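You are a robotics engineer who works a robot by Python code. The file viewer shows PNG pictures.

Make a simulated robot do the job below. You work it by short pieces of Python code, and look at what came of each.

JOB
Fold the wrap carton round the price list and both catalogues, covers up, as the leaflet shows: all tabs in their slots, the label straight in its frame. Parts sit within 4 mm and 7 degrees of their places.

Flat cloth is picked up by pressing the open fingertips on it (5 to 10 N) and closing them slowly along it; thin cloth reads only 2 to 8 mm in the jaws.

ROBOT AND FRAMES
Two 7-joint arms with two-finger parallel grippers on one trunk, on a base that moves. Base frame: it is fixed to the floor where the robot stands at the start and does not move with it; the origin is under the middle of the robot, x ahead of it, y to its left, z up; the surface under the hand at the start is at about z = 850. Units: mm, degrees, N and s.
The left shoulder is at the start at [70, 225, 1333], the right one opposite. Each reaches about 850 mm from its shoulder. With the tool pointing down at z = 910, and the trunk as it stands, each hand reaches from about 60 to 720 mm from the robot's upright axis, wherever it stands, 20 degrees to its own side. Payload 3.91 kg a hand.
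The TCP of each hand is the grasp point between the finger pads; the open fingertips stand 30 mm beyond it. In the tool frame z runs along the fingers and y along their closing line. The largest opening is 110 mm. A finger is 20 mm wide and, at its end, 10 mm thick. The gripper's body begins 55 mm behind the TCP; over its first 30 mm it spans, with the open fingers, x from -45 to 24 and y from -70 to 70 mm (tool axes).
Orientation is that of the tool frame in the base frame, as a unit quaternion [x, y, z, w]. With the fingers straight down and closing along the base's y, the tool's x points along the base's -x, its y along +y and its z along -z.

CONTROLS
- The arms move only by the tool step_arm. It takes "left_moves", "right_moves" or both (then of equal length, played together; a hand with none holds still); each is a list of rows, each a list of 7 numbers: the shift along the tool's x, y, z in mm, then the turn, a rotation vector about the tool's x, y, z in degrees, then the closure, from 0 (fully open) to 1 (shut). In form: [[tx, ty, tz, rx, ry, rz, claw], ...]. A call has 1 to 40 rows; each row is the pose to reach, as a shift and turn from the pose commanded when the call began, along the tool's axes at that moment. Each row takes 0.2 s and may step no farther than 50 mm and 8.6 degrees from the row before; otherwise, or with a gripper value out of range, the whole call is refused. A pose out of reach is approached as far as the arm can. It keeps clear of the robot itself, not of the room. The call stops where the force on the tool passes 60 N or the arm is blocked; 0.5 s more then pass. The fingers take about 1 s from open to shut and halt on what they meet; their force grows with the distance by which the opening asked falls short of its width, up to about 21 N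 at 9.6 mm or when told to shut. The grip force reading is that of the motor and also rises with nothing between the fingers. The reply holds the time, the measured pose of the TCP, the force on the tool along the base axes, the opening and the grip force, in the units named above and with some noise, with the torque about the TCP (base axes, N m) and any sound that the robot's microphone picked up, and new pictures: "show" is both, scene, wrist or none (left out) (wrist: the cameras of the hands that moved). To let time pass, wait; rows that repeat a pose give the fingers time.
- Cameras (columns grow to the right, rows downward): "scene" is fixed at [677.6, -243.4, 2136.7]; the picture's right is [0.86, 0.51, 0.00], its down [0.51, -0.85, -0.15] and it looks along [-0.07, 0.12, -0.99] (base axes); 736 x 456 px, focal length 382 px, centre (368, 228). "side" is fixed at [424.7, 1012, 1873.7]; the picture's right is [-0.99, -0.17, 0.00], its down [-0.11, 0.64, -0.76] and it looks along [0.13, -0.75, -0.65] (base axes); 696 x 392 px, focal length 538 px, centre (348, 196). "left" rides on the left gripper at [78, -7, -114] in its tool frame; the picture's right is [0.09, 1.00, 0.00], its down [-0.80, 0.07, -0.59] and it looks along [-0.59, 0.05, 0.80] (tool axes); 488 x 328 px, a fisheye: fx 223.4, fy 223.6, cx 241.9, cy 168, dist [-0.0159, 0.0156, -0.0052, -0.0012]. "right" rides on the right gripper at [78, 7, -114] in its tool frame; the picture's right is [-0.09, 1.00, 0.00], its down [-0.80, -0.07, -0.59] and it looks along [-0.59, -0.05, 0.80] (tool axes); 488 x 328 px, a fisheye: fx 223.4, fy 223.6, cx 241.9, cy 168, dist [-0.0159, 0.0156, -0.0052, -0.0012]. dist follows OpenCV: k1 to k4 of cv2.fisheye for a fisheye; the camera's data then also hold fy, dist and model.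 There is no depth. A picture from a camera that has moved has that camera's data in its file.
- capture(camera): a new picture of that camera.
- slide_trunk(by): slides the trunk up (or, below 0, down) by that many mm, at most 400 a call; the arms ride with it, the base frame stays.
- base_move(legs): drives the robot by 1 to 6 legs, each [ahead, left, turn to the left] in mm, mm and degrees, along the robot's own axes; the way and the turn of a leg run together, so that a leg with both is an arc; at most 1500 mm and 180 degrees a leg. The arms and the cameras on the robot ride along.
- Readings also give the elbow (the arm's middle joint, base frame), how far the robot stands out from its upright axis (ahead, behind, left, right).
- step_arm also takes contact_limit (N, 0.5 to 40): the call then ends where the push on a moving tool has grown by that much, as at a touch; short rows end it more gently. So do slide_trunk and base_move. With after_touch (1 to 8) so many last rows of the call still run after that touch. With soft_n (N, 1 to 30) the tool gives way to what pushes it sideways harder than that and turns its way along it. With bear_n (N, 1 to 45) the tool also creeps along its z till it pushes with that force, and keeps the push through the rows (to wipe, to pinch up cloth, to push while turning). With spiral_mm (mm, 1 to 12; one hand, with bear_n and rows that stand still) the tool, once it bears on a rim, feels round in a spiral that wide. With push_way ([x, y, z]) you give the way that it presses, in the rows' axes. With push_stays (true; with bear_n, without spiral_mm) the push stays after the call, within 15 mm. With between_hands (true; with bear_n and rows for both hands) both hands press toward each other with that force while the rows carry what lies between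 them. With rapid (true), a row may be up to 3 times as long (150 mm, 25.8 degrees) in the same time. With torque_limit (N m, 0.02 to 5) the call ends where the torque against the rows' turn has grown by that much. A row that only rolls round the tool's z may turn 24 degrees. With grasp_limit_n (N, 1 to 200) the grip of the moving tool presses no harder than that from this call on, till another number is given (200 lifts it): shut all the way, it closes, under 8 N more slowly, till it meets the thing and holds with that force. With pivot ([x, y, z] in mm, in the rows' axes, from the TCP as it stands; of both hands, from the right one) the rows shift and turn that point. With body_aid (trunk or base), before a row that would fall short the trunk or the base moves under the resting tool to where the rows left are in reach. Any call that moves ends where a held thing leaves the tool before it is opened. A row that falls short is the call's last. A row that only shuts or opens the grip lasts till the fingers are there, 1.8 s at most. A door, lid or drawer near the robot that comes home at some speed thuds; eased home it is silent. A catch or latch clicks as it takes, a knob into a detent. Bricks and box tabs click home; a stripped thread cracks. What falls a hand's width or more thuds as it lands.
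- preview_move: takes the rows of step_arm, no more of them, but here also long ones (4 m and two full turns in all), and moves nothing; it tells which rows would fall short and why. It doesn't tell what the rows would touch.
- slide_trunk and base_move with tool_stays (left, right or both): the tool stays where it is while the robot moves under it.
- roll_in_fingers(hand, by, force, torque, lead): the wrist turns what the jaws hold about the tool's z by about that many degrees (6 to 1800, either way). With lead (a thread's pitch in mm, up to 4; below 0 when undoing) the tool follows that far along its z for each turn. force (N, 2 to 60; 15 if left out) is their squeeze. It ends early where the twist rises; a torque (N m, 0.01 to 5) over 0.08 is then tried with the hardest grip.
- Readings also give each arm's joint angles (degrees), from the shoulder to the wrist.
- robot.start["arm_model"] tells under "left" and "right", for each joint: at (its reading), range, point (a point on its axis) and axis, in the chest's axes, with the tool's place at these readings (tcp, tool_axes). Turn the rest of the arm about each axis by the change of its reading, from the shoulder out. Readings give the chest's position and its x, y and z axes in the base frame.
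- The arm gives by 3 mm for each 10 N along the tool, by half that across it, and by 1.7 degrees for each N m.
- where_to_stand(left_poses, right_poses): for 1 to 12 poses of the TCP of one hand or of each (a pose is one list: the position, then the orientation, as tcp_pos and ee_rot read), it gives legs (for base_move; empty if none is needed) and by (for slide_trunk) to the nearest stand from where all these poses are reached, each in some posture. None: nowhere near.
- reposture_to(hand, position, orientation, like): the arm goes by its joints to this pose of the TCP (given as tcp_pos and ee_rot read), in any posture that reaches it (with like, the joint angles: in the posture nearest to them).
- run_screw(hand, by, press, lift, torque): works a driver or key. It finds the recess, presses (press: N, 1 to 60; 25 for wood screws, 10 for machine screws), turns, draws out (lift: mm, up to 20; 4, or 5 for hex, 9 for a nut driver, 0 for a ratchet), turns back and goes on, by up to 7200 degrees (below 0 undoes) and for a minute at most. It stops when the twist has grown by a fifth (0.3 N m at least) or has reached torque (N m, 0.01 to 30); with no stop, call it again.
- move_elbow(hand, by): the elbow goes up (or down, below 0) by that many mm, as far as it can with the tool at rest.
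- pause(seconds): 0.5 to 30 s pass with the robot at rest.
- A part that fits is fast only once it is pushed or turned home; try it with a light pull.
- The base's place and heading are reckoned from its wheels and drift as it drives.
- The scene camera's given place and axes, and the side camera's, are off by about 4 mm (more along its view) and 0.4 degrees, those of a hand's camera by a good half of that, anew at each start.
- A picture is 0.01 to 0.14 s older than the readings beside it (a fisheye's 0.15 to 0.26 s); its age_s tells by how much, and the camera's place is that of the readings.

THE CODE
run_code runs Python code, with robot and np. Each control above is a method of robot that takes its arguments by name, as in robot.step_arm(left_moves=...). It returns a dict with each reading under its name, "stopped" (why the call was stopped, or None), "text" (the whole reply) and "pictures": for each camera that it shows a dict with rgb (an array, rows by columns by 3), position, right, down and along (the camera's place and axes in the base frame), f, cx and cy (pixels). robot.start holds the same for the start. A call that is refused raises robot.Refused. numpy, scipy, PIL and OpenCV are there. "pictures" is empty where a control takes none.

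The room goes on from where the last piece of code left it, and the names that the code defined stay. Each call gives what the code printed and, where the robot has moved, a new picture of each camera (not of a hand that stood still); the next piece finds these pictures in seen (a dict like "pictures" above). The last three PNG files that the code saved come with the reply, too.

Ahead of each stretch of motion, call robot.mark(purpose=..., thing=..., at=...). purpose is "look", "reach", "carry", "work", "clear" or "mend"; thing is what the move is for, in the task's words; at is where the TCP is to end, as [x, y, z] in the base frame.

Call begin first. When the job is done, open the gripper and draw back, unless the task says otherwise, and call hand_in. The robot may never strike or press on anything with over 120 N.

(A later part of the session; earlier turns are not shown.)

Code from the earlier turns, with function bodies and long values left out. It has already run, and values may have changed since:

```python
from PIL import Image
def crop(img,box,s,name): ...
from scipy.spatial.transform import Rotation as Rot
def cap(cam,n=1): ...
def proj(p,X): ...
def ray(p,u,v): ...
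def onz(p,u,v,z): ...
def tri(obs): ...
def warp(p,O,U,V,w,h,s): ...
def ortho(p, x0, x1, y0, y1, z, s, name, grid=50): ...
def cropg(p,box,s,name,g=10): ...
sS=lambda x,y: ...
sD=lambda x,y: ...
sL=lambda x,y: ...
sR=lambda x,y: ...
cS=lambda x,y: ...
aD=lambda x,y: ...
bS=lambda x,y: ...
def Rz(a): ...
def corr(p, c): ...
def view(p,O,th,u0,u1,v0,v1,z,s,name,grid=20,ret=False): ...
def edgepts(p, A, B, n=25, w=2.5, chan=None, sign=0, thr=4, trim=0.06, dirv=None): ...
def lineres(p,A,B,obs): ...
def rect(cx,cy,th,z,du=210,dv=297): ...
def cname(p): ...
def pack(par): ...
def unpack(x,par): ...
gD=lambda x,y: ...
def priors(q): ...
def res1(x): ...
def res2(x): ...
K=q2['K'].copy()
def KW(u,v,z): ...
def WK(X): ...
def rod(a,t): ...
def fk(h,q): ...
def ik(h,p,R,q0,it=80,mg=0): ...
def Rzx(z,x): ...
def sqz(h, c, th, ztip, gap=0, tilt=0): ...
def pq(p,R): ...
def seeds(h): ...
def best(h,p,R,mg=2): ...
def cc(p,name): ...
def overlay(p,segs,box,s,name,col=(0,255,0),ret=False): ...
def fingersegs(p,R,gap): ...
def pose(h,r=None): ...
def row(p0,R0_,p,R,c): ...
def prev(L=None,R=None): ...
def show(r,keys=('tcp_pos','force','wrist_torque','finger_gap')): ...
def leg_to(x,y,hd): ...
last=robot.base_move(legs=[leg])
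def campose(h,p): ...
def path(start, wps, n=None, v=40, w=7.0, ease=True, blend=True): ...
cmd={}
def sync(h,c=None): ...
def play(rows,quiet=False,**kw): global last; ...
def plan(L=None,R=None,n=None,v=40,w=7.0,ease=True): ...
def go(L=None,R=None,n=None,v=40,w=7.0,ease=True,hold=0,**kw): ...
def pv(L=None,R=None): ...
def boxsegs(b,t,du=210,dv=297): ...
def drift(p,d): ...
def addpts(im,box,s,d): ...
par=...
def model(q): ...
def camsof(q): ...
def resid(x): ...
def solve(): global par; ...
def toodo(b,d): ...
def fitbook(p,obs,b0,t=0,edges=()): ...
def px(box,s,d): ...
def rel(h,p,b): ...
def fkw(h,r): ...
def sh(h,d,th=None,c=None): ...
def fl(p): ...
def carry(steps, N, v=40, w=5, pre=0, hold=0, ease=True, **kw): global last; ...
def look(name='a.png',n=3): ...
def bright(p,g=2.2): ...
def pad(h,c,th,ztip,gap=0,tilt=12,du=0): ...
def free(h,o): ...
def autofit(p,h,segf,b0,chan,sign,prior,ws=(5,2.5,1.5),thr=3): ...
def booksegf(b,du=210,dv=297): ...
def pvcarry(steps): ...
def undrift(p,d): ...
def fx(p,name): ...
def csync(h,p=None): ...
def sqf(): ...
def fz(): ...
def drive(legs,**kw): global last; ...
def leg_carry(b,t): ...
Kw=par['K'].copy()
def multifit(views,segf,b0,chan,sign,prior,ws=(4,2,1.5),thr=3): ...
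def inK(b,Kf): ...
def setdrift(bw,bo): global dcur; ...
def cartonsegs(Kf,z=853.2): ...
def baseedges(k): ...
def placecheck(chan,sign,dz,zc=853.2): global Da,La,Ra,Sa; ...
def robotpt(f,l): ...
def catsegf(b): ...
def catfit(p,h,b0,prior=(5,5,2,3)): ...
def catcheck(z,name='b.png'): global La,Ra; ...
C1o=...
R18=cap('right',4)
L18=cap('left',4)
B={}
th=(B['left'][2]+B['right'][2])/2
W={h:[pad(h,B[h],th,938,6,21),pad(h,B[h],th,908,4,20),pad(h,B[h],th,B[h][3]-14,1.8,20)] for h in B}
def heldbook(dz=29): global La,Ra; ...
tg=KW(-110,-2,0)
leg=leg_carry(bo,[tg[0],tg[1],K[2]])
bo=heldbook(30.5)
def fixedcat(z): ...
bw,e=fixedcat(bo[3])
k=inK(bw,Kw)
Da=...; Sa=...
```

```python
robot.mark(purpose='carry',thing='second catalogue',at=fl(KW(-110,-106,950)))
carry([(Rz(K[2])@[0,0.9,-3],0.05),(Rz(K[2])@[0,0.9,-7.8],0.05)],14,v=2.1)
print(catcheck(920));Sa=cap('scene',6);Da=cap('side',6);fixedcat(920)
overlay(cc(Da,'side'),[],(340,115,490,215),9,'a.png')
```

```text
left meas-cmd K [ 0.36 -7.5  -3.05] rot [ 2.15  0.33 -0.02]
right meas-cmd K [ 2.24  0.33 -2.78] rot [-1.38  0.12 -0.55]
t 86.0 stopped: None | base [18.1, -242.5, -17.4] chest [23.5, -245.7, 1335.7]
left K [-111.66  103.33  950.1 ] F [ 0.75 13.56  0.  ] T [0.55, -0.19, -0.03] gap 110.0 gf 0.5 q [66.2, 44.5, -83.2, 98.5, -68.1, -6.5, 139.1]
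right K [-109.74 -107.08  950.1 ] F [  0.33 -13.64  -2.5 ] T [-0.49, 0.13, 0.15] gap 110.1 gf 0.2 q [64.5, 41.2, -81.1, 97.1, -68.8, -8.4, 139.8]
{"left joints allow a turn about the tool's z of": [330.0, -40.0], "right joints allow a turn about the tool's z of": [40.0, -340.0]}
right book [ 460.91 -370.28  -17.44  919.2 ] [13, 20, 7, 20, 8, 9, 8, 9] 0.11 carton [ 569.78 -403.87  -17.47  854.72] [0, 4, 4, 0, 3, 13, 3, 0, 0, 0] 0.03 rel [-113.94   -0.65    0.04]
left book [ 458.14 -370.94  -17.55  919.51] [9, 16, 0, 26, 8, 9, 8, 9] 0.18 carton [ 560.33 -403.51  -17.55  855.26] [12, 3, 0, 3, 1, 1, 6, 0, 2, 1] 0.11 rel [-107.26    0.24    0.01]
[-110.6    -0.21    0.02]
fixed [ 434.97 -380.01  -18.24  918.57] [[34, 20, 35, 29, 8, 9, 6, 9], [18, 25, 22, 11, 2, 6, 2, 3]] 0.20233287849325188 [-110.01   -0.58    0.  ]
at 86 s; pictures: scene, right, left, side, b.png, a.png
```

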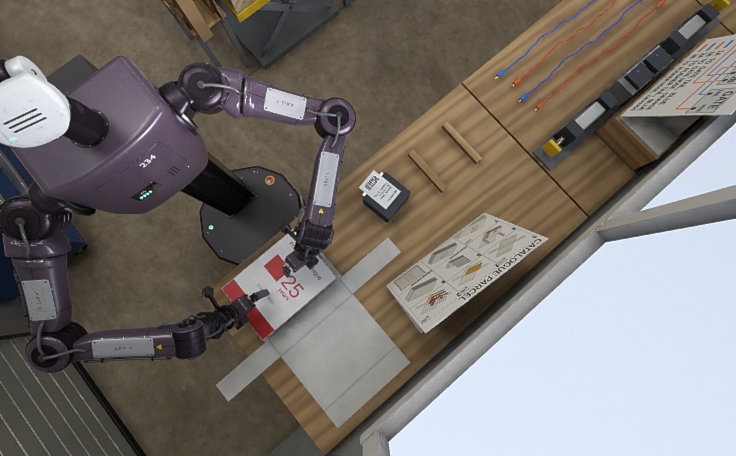

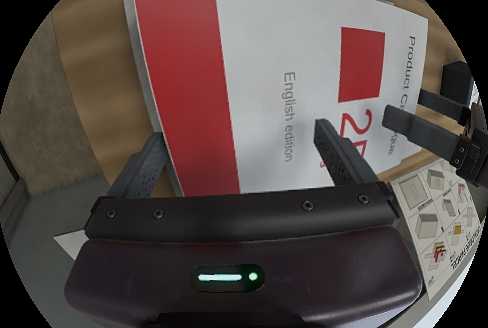

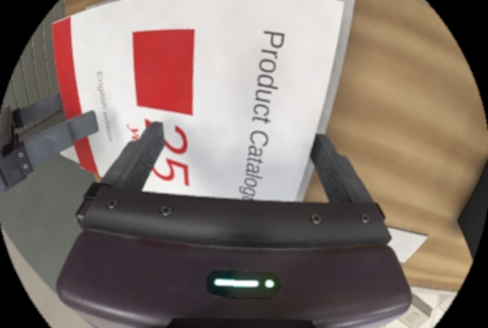

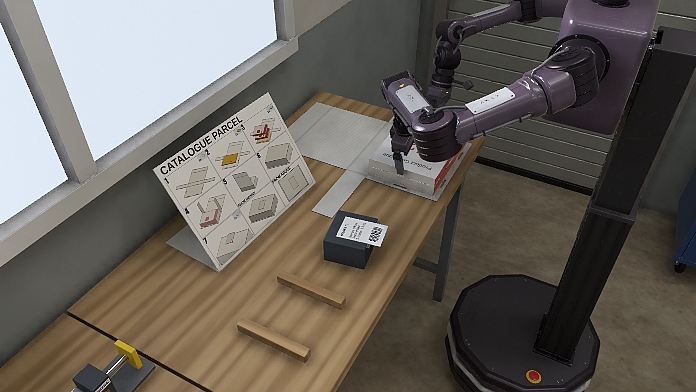

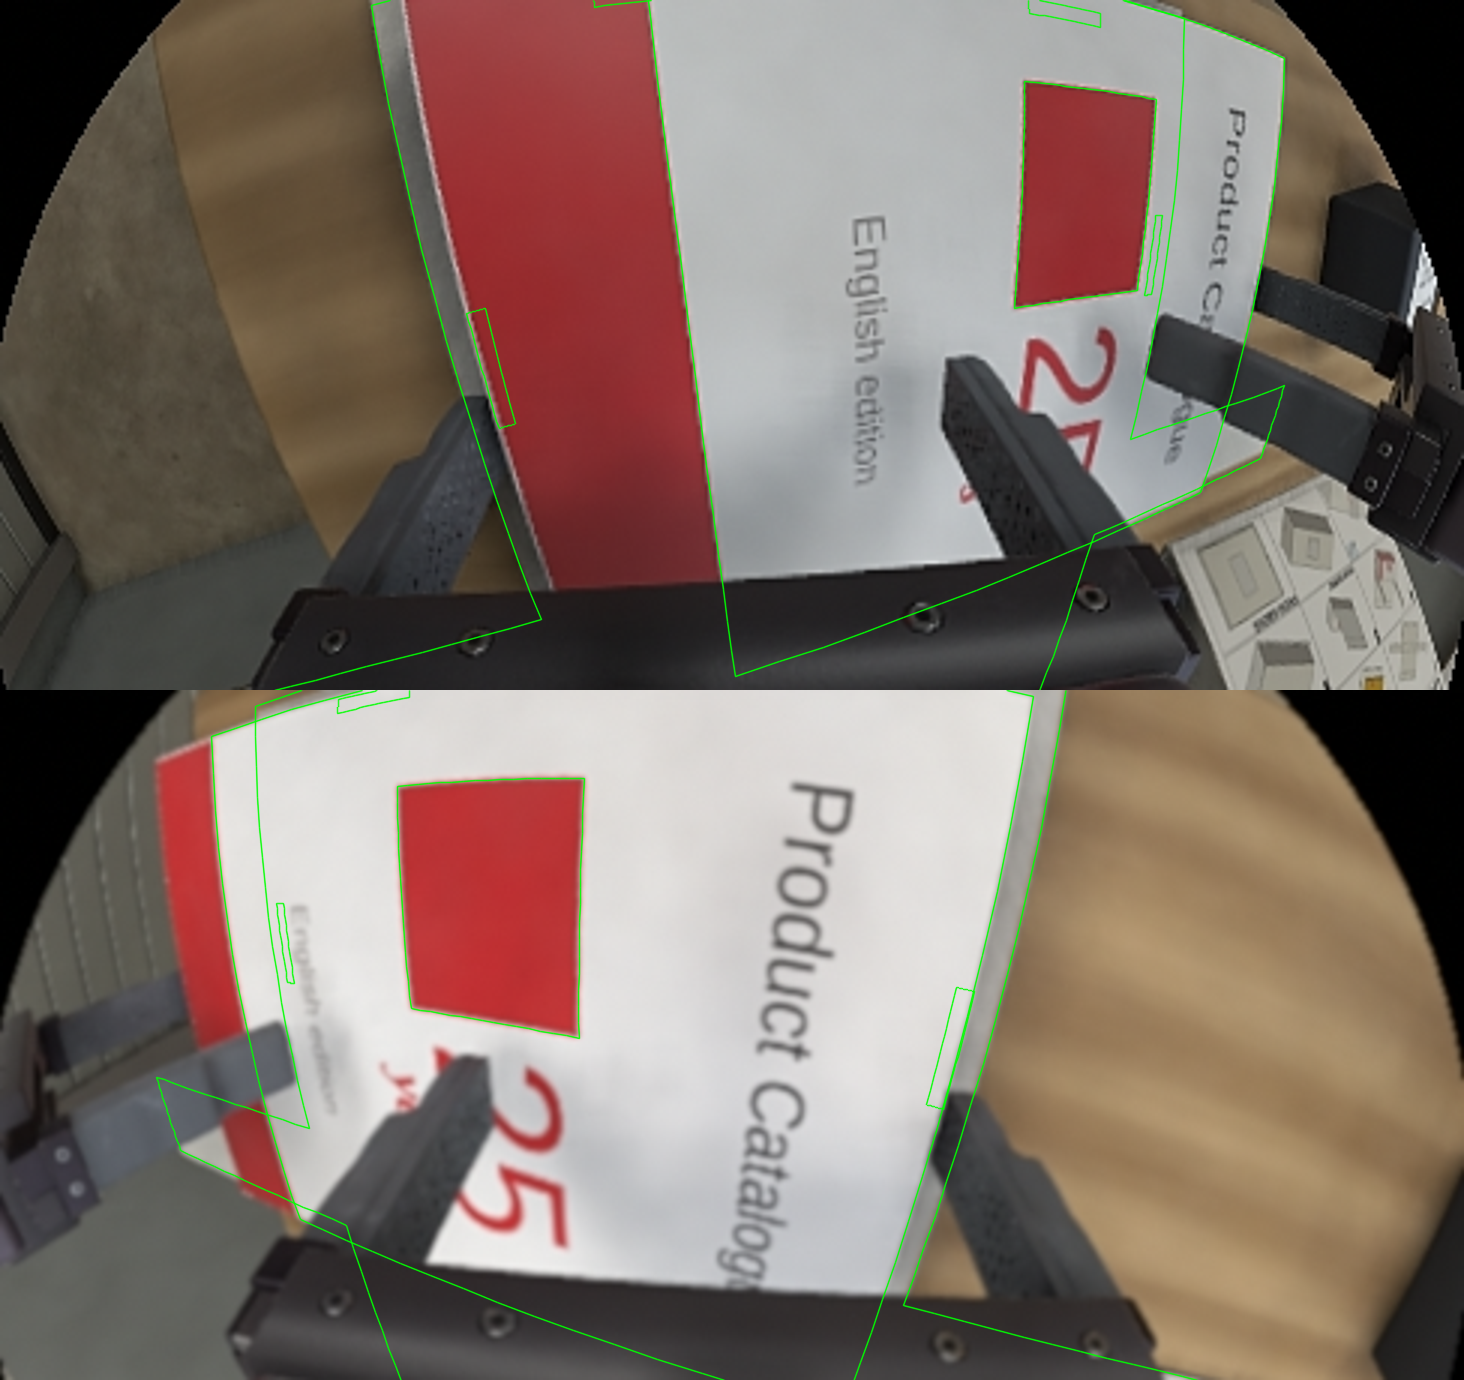

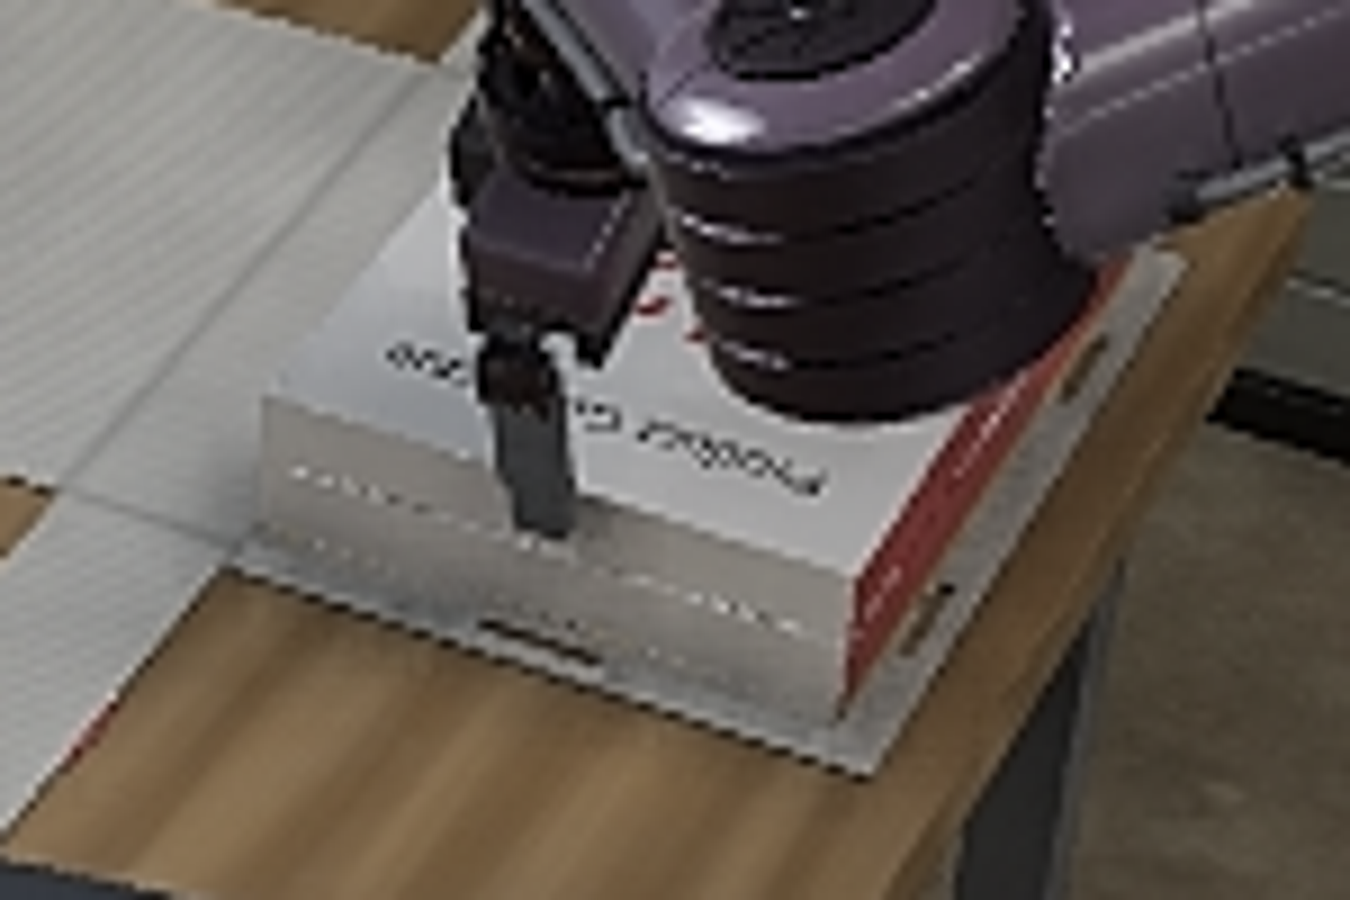

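```python
def KR(z,x): return Rz(K[2])@Rzx(z,x)
SG={'left':1,'right':-1}
def claw(g): return float(np.clip(1-g/110,0,1))
def wingp(h,al,r=190,dz=0,c=0.2,lean=0,u=34):
    sg=SG[h];a=np.radians(al);t=np.radians(lean);R=KR([0,-sg*np.sin(t),-np.cos(t)],[0,sg,0])
    return KW(u,sg*(152+r*np.cos(a)),852.5+r*np.sin(a))-R[:,2]*(29+dz),R,c
csync('left',La);csync('right',Ra)
cmd['left']=sh('left',[0,-5,0.5]);cmd['right']=sh('right',[0,4,1])
W={h:[wingp(h,0,dz=75),wingp(h,0,dz=28)] for h in cmd}
ok=pv(*[W[h]+[wingp(h,0,dz=-6)]+[wingp(h,a) for a in(30,60,90,110)] for h in('left','right')])
if ok:
    robot.mark(purpose='reach',thing='side wings of the carton',at=fl(W['right'][-1][0]))
    rows={}
    for h,sg in SG.items():
        a=[sh(h,[0,sg*3,0.3]),sh(h,[0,sg*7,1]),sh(h,[0,sg*13,6]),sh(h,[2,sg*22,18])];rows[h]=a+path(a[-1],W[h],16,w=7.5)
    play(rows)
    Ra=cap('right',3);La=cap('left',3)
    Image.fromarray(np.vstack([view(cc(La,'left'),K[:2],K[2],-30,100,200,430,853.7,5,'',10,True),view(cc(Ra,'right'),K[:2],K[2],-30,100,-430,-200,853.7,5,'',10,True)])).save('a.png')
```

```text
every row is in reach
left meas-cmd K [ 1.41 -1.29  2.4 ] rot [ 0.62  0.26 -0.02]
right meas-cmd K [-3.32 -1.86 -0.5 ] rot [-0.11 -0.35 -0.27]
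t 91.1 stopped: None | base [18.1, -242.5, -17.4] chest [24.5, -245.6, 1336.3]
left K [ 35.41 340.71 911.9 ] F [-0.25  0.45  0.4 ] T [-0.03, 0.02, 0.0] gap 88.0 gf 0.1 q [83.8, 30.4, -119.6, 45.3, -62.0, 17.6, 20.8]
right K [  30.68 -343.86  909.  ] F [ 0.03 -0.1  -0.1 ] T [-0.02, 0.02, 0.02] gap 87.8 gf 0.1 q [83.2, 31.4, -115.9, 49.6, -62.7, 13.6, 23.2]
{"left joints allow a turn about the tool's z of": [210.0, -180.0], "right joints allow a turn about the tool's z of": [170.0, -210.0]}
at 91 s; pictures: scene, right, left, side, a.png
```

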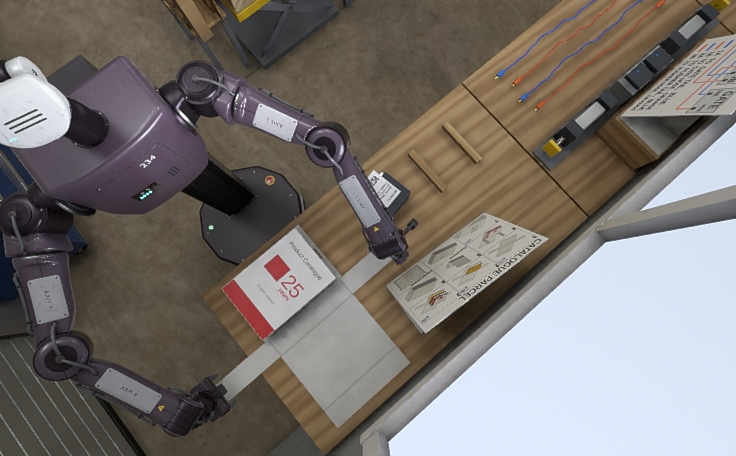

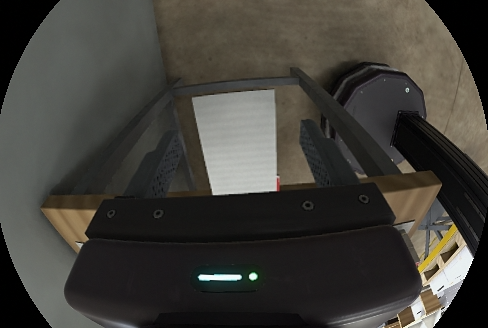

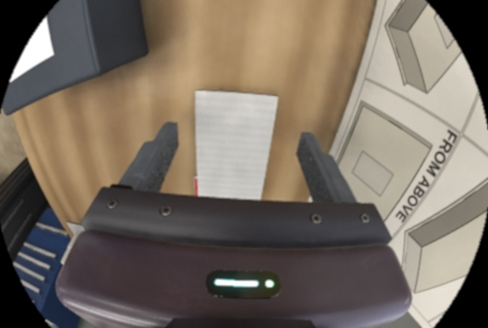

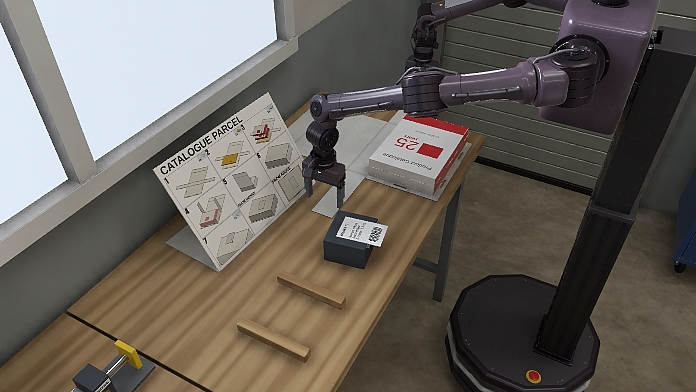

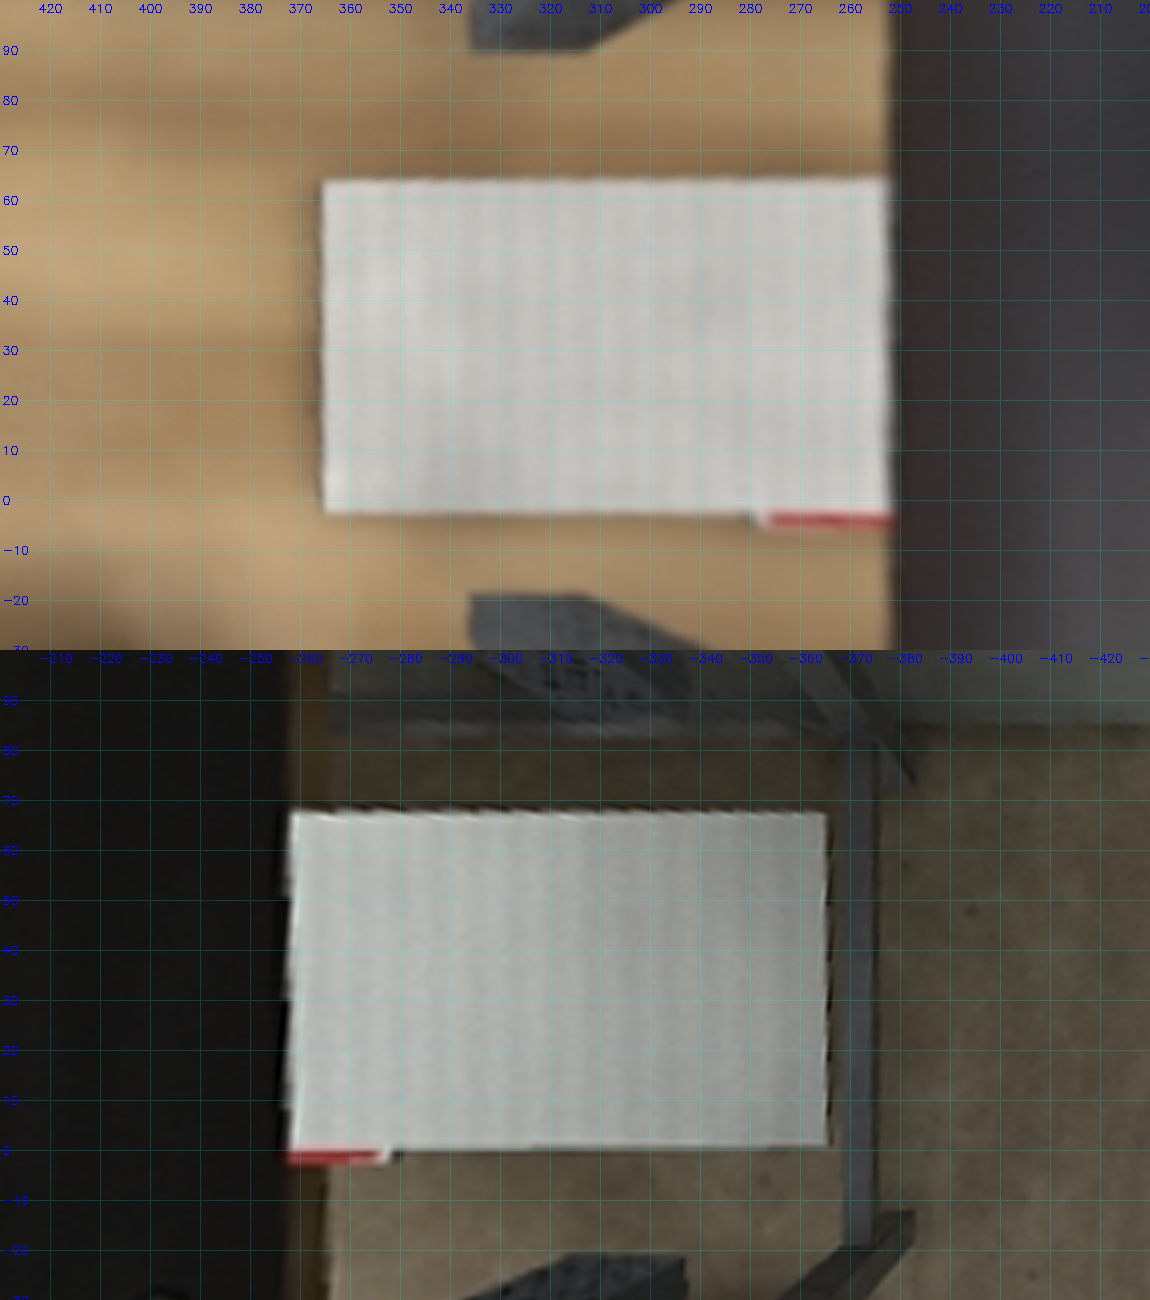

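```python
Lw=La
K[:2]=KW(-1.3,0,0)[:2];K[2]+=0.27
def fsync(h,p=None):
    p=p or cap(h);cp,cR=campose(h,p);cmd[h]=(cp,Rot.from_matrix([cR,pose(h)[1]]).mean().as_matrix(),cmd[h][2])
fsync('left',La);fsync('right',Ra)
robot.mark(purpose='reach',thing='side wings of the carton',at=fl(wingp('left',0)[0]))
go([wingp('left',0,dz=3,c=claw(78))],[wingp('right',0,dz=0,c=claw(78))],v=13,quiet=True)
c0=dict(cmd)
go([sh('left',[0,0,-8])],[sh('right',[0,0,-8])],v=1.35,ease=False,contact_limit=2.5)
Ra=cap('right',3);La=cap('left',3)
for h,p in(('left',La),('right',Ra)): print(h,WK(campose(h,p)[0]))
crop(Lw['rgb'],(320,0,488,260),5,'a.png')
```

```text
left meas-cmd K [-0.46  1.77  5.  ] rot [-0.04 -0.25  0.03]
right meas-cmd K [ 0.1  -3.26  2.2 ] rot [ 0.07  0.09 -0.13]
t 95.2 stopped: stopped in row 5 (left hand): the force on the tool changed by as much as was asked; the commanded pose now lies on the row's line, as far along as the tool got | base [18.1, -242.5, -17.4] chest [24.8, -245.6, 1336.3]
left K [ 33.54 343.77 881.5 ] F [ 0.29  0.09 -0.7 ] T [0.04, 0.0, 0.02] gap 77.2 gf 0.0 q [79.8, 29.4, -119.2, 41.9, -58.7, 17.9, 20.5]
right K [  34.1  -345.26  875.7 ] F [ 0.07  0.44 -0.5 ] T [-0.03, -0.01, 0.0] gap 76.9 gf 0.0 q [78.4, 26.5, -117.1, 40.2, -59.9, 16.6, 20.6]
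{"left joints allow a turn about the tool's z of": [210.0, -180.0], "right joints allow a turn about the tool's z of": [180.0, -210.0], 'stopped in row 5 (left hand)': "the force on the tool changed by as much as was asked; the commanded pose now lies on the row's line, as far along as the tool got"}
left [ 33.43 341.95 881.57]
right [  34.39 -341.62  876.33]
at 95 s; pictures: scene, right, left, side, a.png
```

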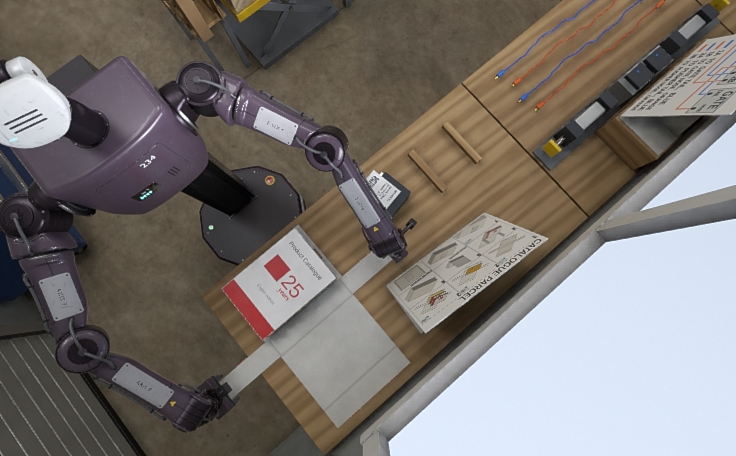

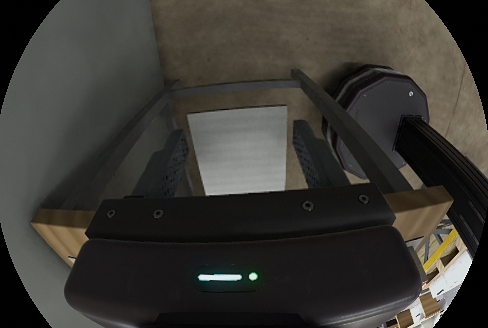

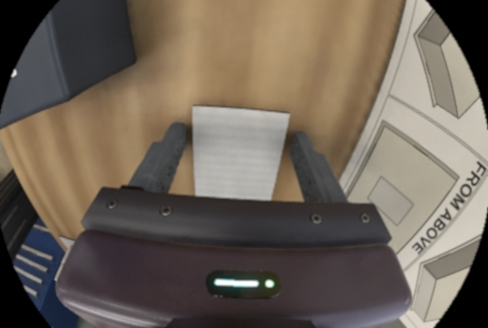

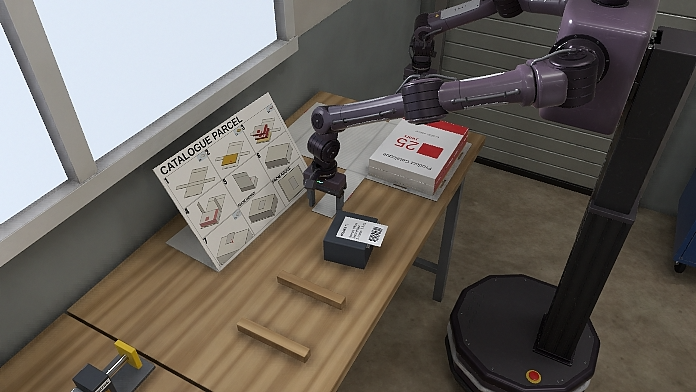

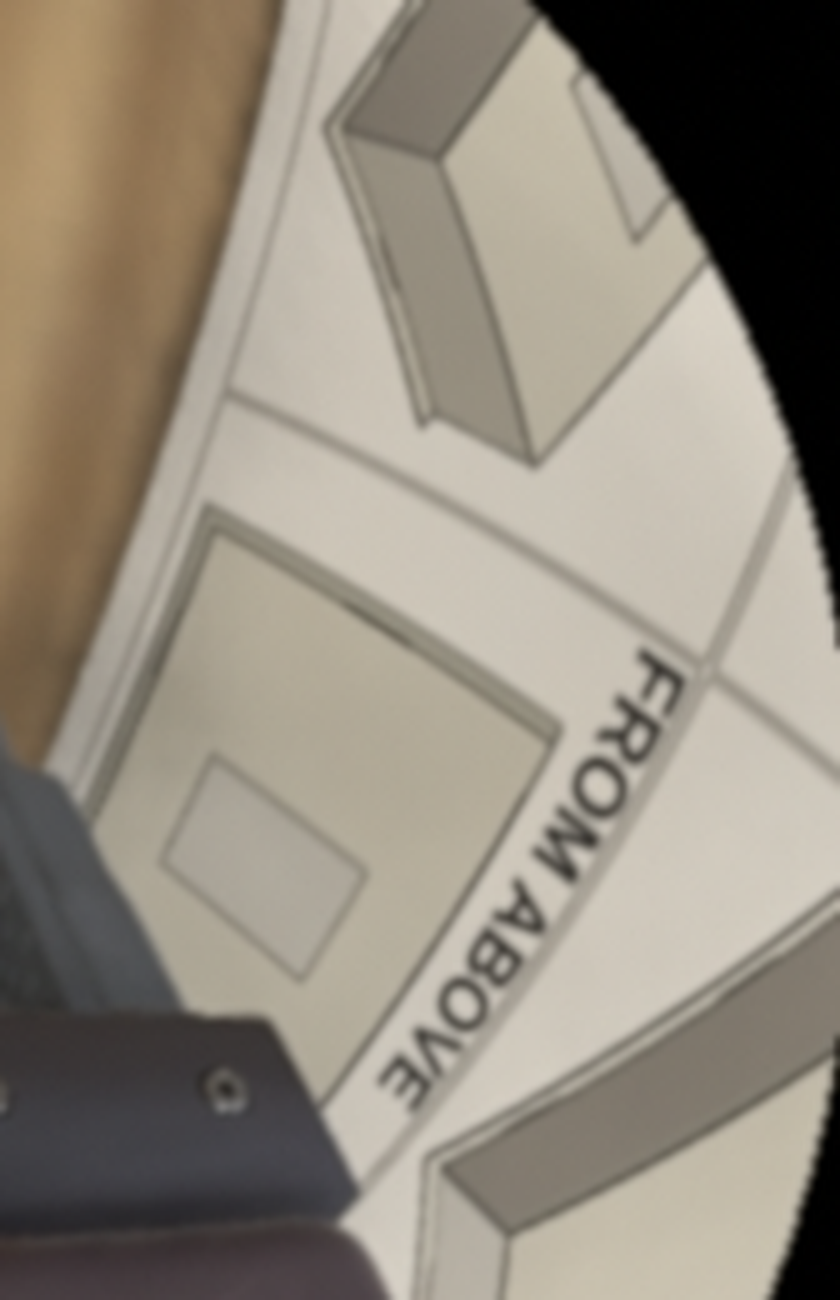

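```python
cmd['left']=(campose('left',La)[0],c0['left'][1],claw(78));cmd['right']=(campose('right',Ra)[0],c0['right'][1],claw(78))
robot.mark(purpose='work',thing='side wings of the carton',at=fl(wingp('left',90)[0]))
play({'left':[sh('left',[0,0,-0.7],c=1)]*4,'right':[sh('right',[0,0,0],c=1)]*4},grasp_limit_n=8)
DZ={h:WK(cmd[h][0])[2]-881.5 for h in cmd};print(DZ)
if all(60<last[h+'_finger_gap']<69 for h in cmd):
    play({h:[wingp(h,a,dz=DZ[h],c=1) for a in(1.5,4,8,13,19,25,30)] for h in cmd})
    look()
```

```text
left meas-cmd K [ 1.65  0.93 -0.67] rot [-0.07 -0.09  0.03]
right meas-cmd K [-0.46 -4.11 -0.43] rot [-0.05  0.32 -0.04]
t 97.3 stopped: None | base [18.1, -242.5, -17.4] chest [24.5, -245.8, 1336.3]
left K [ 35.08 342.88 880.2 ] F [ 1.43  0.45 -0.1 ] T [0.0, 0.03, -0.03] gap 65.4 gf 7.4 q [79.6, 29.0, -119.3, 41.3, -58.8, 18.2, 20.4]
right K [  33.93 -345.73  875.9 ] F [-2.48 -0.46  0.1 ] T [-0.06, -0.09, 0.05] gap 65.5 gf 7.6 q [78.4, 26.1, -117.3, 39.6, -60.1, 17.0, 20.3]
{'left_mean force': [2.01, 0.24, 0.49], 'right_mean force': [-2.29, -0.53, 0.09], "left joints allow a turn about the tool's z of": [210.0, -180.0], "right joints allow a turn about the tool's z of": [180.0, -210.0]}
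{'left': np.float64(-0.626707043811848), 'right': np.float64(-5.168671903039922)}
left meas-cmd K [-0.77  0.94 -0.87] rot [0.   0.   0.19]
right meas-cmd K [-0.81 -3.55 -0.03] rot [-0.09  0.07 -0.29]
t 99.2 stopped: None | base [18.1, -242.5, -17.4] chest [24.8, -245.6, 1336.3]
left K [ 33.23 317.49 975.  ] F [-0.84  0.68  0.1 ] T [-0.01, -0.17, 0.03] gap 65.4 gf 7.4 q [91.1, 35.5, -114.8, 57.1, -69.6, 13.5, 24.4]
right K [  33.19 -320.09  971.3 ] F [-0.3  -2.08  0.3 ] T [0.0, 0.18, -0.03] gap 65.6 gf 8.4 q [89.5, 33.2, -112.2, 56.6, -70.6, 11.6, 25.6]
{"left joints allow a turn about the tool's z of": [210.0, -160.0], "right joints allow a turn about the tool's z of": [160.0, -210.0]}
at 99 s; pictures: scene, right, left, side, a.png
```

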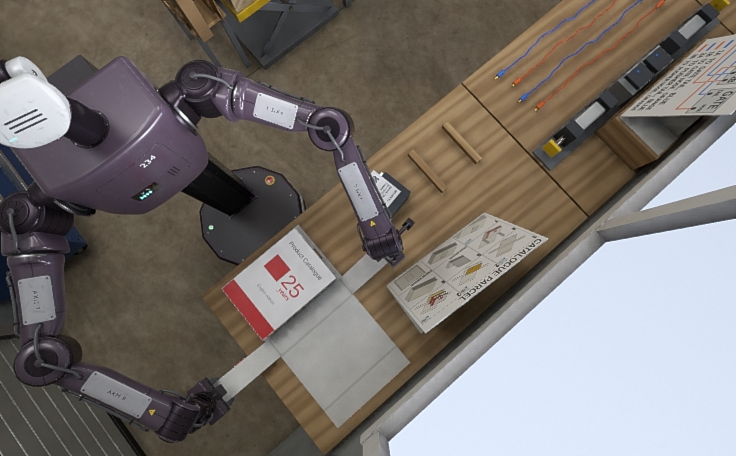

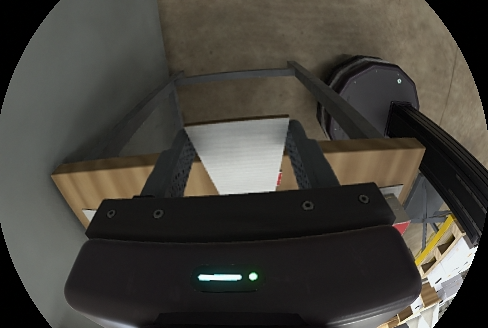

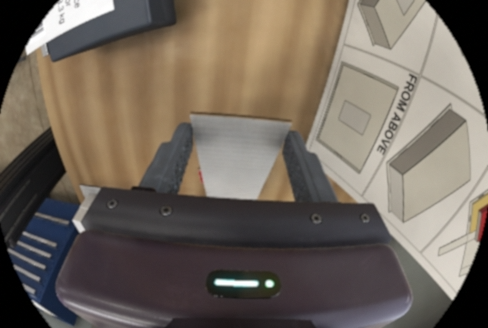

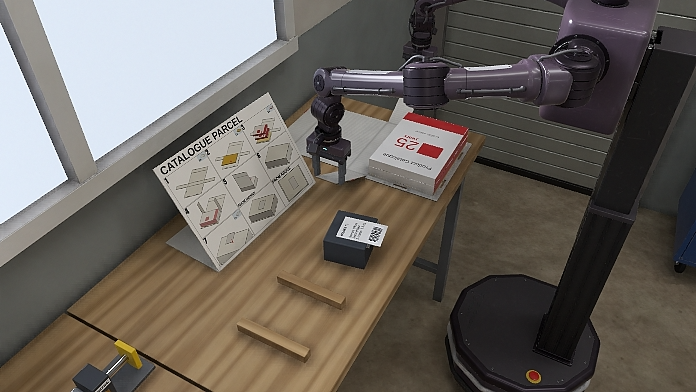

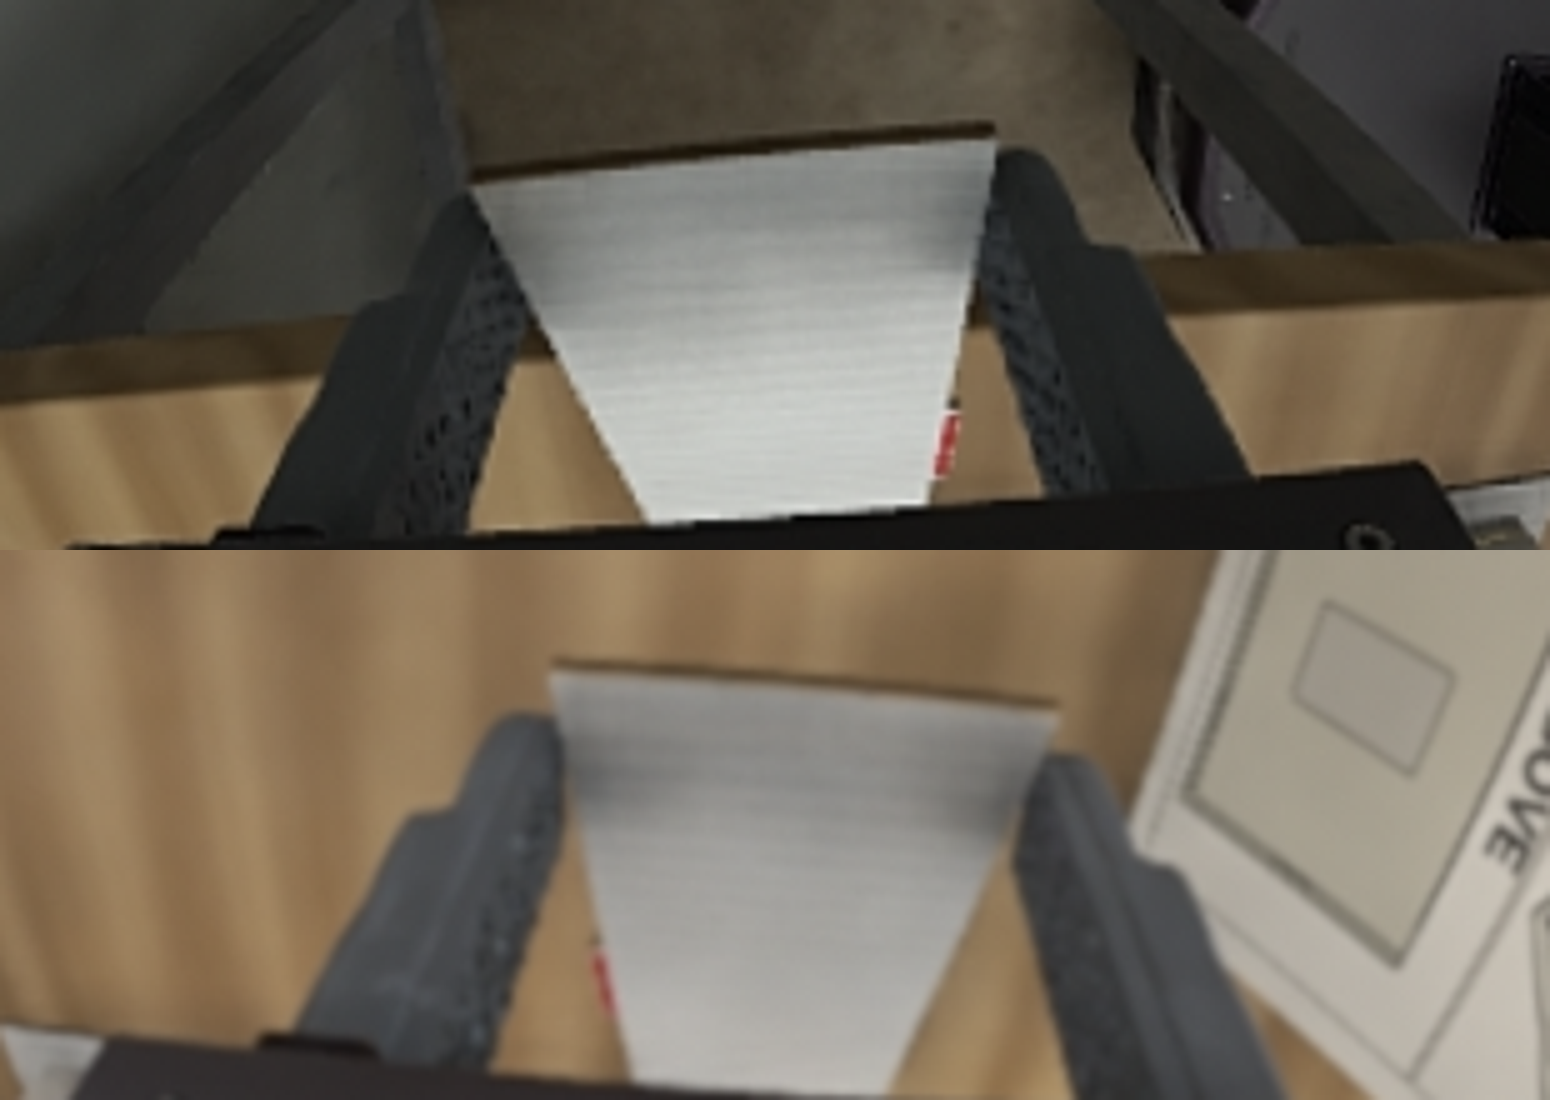

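```python
angs=[33,39,46,53,60,67,74,81,88,95,102,108,112]
rows={h:[wingp(h,a,dz=DZ[h],c=1,u=34.3) for a in angs] for h in cmd}
if pv(rows['left'],rows['right']):
    robot.mark(purpose='work',thing='side wings of the carton',at=fl(rows['left'][-1][0]))
    play(rows)
    Dq=cap('side',3);Rq=cap('right',2);Lq=cap('left',2)
    crop(Dq['rgb'],(280,0,520,220),5,'a.png')
    if all(60<last[h+'_finger_gap']<69 for h in cmd):
        robot.mark(purpose='clear',thing='side wings of the carton',at=fl(rows['left'][-1][0]))
        play({h:[sh(h,[0,0,0],c=claw(84))] for h in cmd})
    Da=cap('side',4);Sa=cap('scene',4);crop(Da['rgb'],(280,0,520,220),5,'b.png')
```

```text
every row is in reach
left meas-cmd K [ 0.32 -1.47  4.26] rot [-0.04 -0.25 -0.13]
right meas-cmd K [-0.17 -0.2   4.1 ] rot [ 0.    0.   -0.22]
t 102.3 stopped: None | base [18.1, -242.5, -17.4] chest [23.2, -245.6, 1335.8]
left K [  34.62   79.36 1061.3 ] F [ 2.13 -2.48  8.3 ] T [0.06, -0.05, -0.07] gap 65.5 gf 7.9 q [102.0, 9.8, -116.7, 60.6, -73.7, 21.8, 51.5]
right K [  34.13  -81.03 1056.6 ] F [-1.58  1.71  5.9 ] T [-0.09, 0.01, -0.07] gap 65.8 gf 8.0 q [101.6, 5.2, -118.7, 57.3, -72.2, 24.3, 53.0]
{"left joints allow a turn about the tool's z of": [240.0, -120.0], "right joints allow a turn about the tool's z of": [130.0, -240.0]}
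left meas-cmd K [ 0.09 -2.07  4.26] rot [ 0.02 -0.16 -0.13]
right meas-cmd K [ 0.23 -0.49  2.7 ] rot [-0.02  0.16 -0.22]
t 104.5 stopped: None | base [18.2, -242.5, -17.4] chest [24.8, -246.3, 1333.8]
left K [  34.39   78.76 1061.3 ] F [ 0.27  0.82 -0.2 ] T [-0.01, -0.04, 0.01] gap 83.6 gf 0.1 q [102.1, 9.9, -116.4, 61.0, -73.8, 21.5, 51.8]
right K [  34.53  -81.32 1055.2 ] F [-0.06  0.19 -0.1 ] T [0.01, 0.01, -0.04] gap 83.6 gf 0.0 q [101.6, 5.4, -118.4, 57.6, -72.4, 24.1, 53.1]
{'left_mean force': [0.27, 0.34, -0.32], 'right_mean force': [-0.61, -0.44, -0.5], "left joints allow a turn about the tool's z of": [240.0, -120.0], "right joints allow a turn about the tool's z of": [120.0, -240.0]}
at 104 s; pictures: scene, right, left, side, a.png, b.png
```

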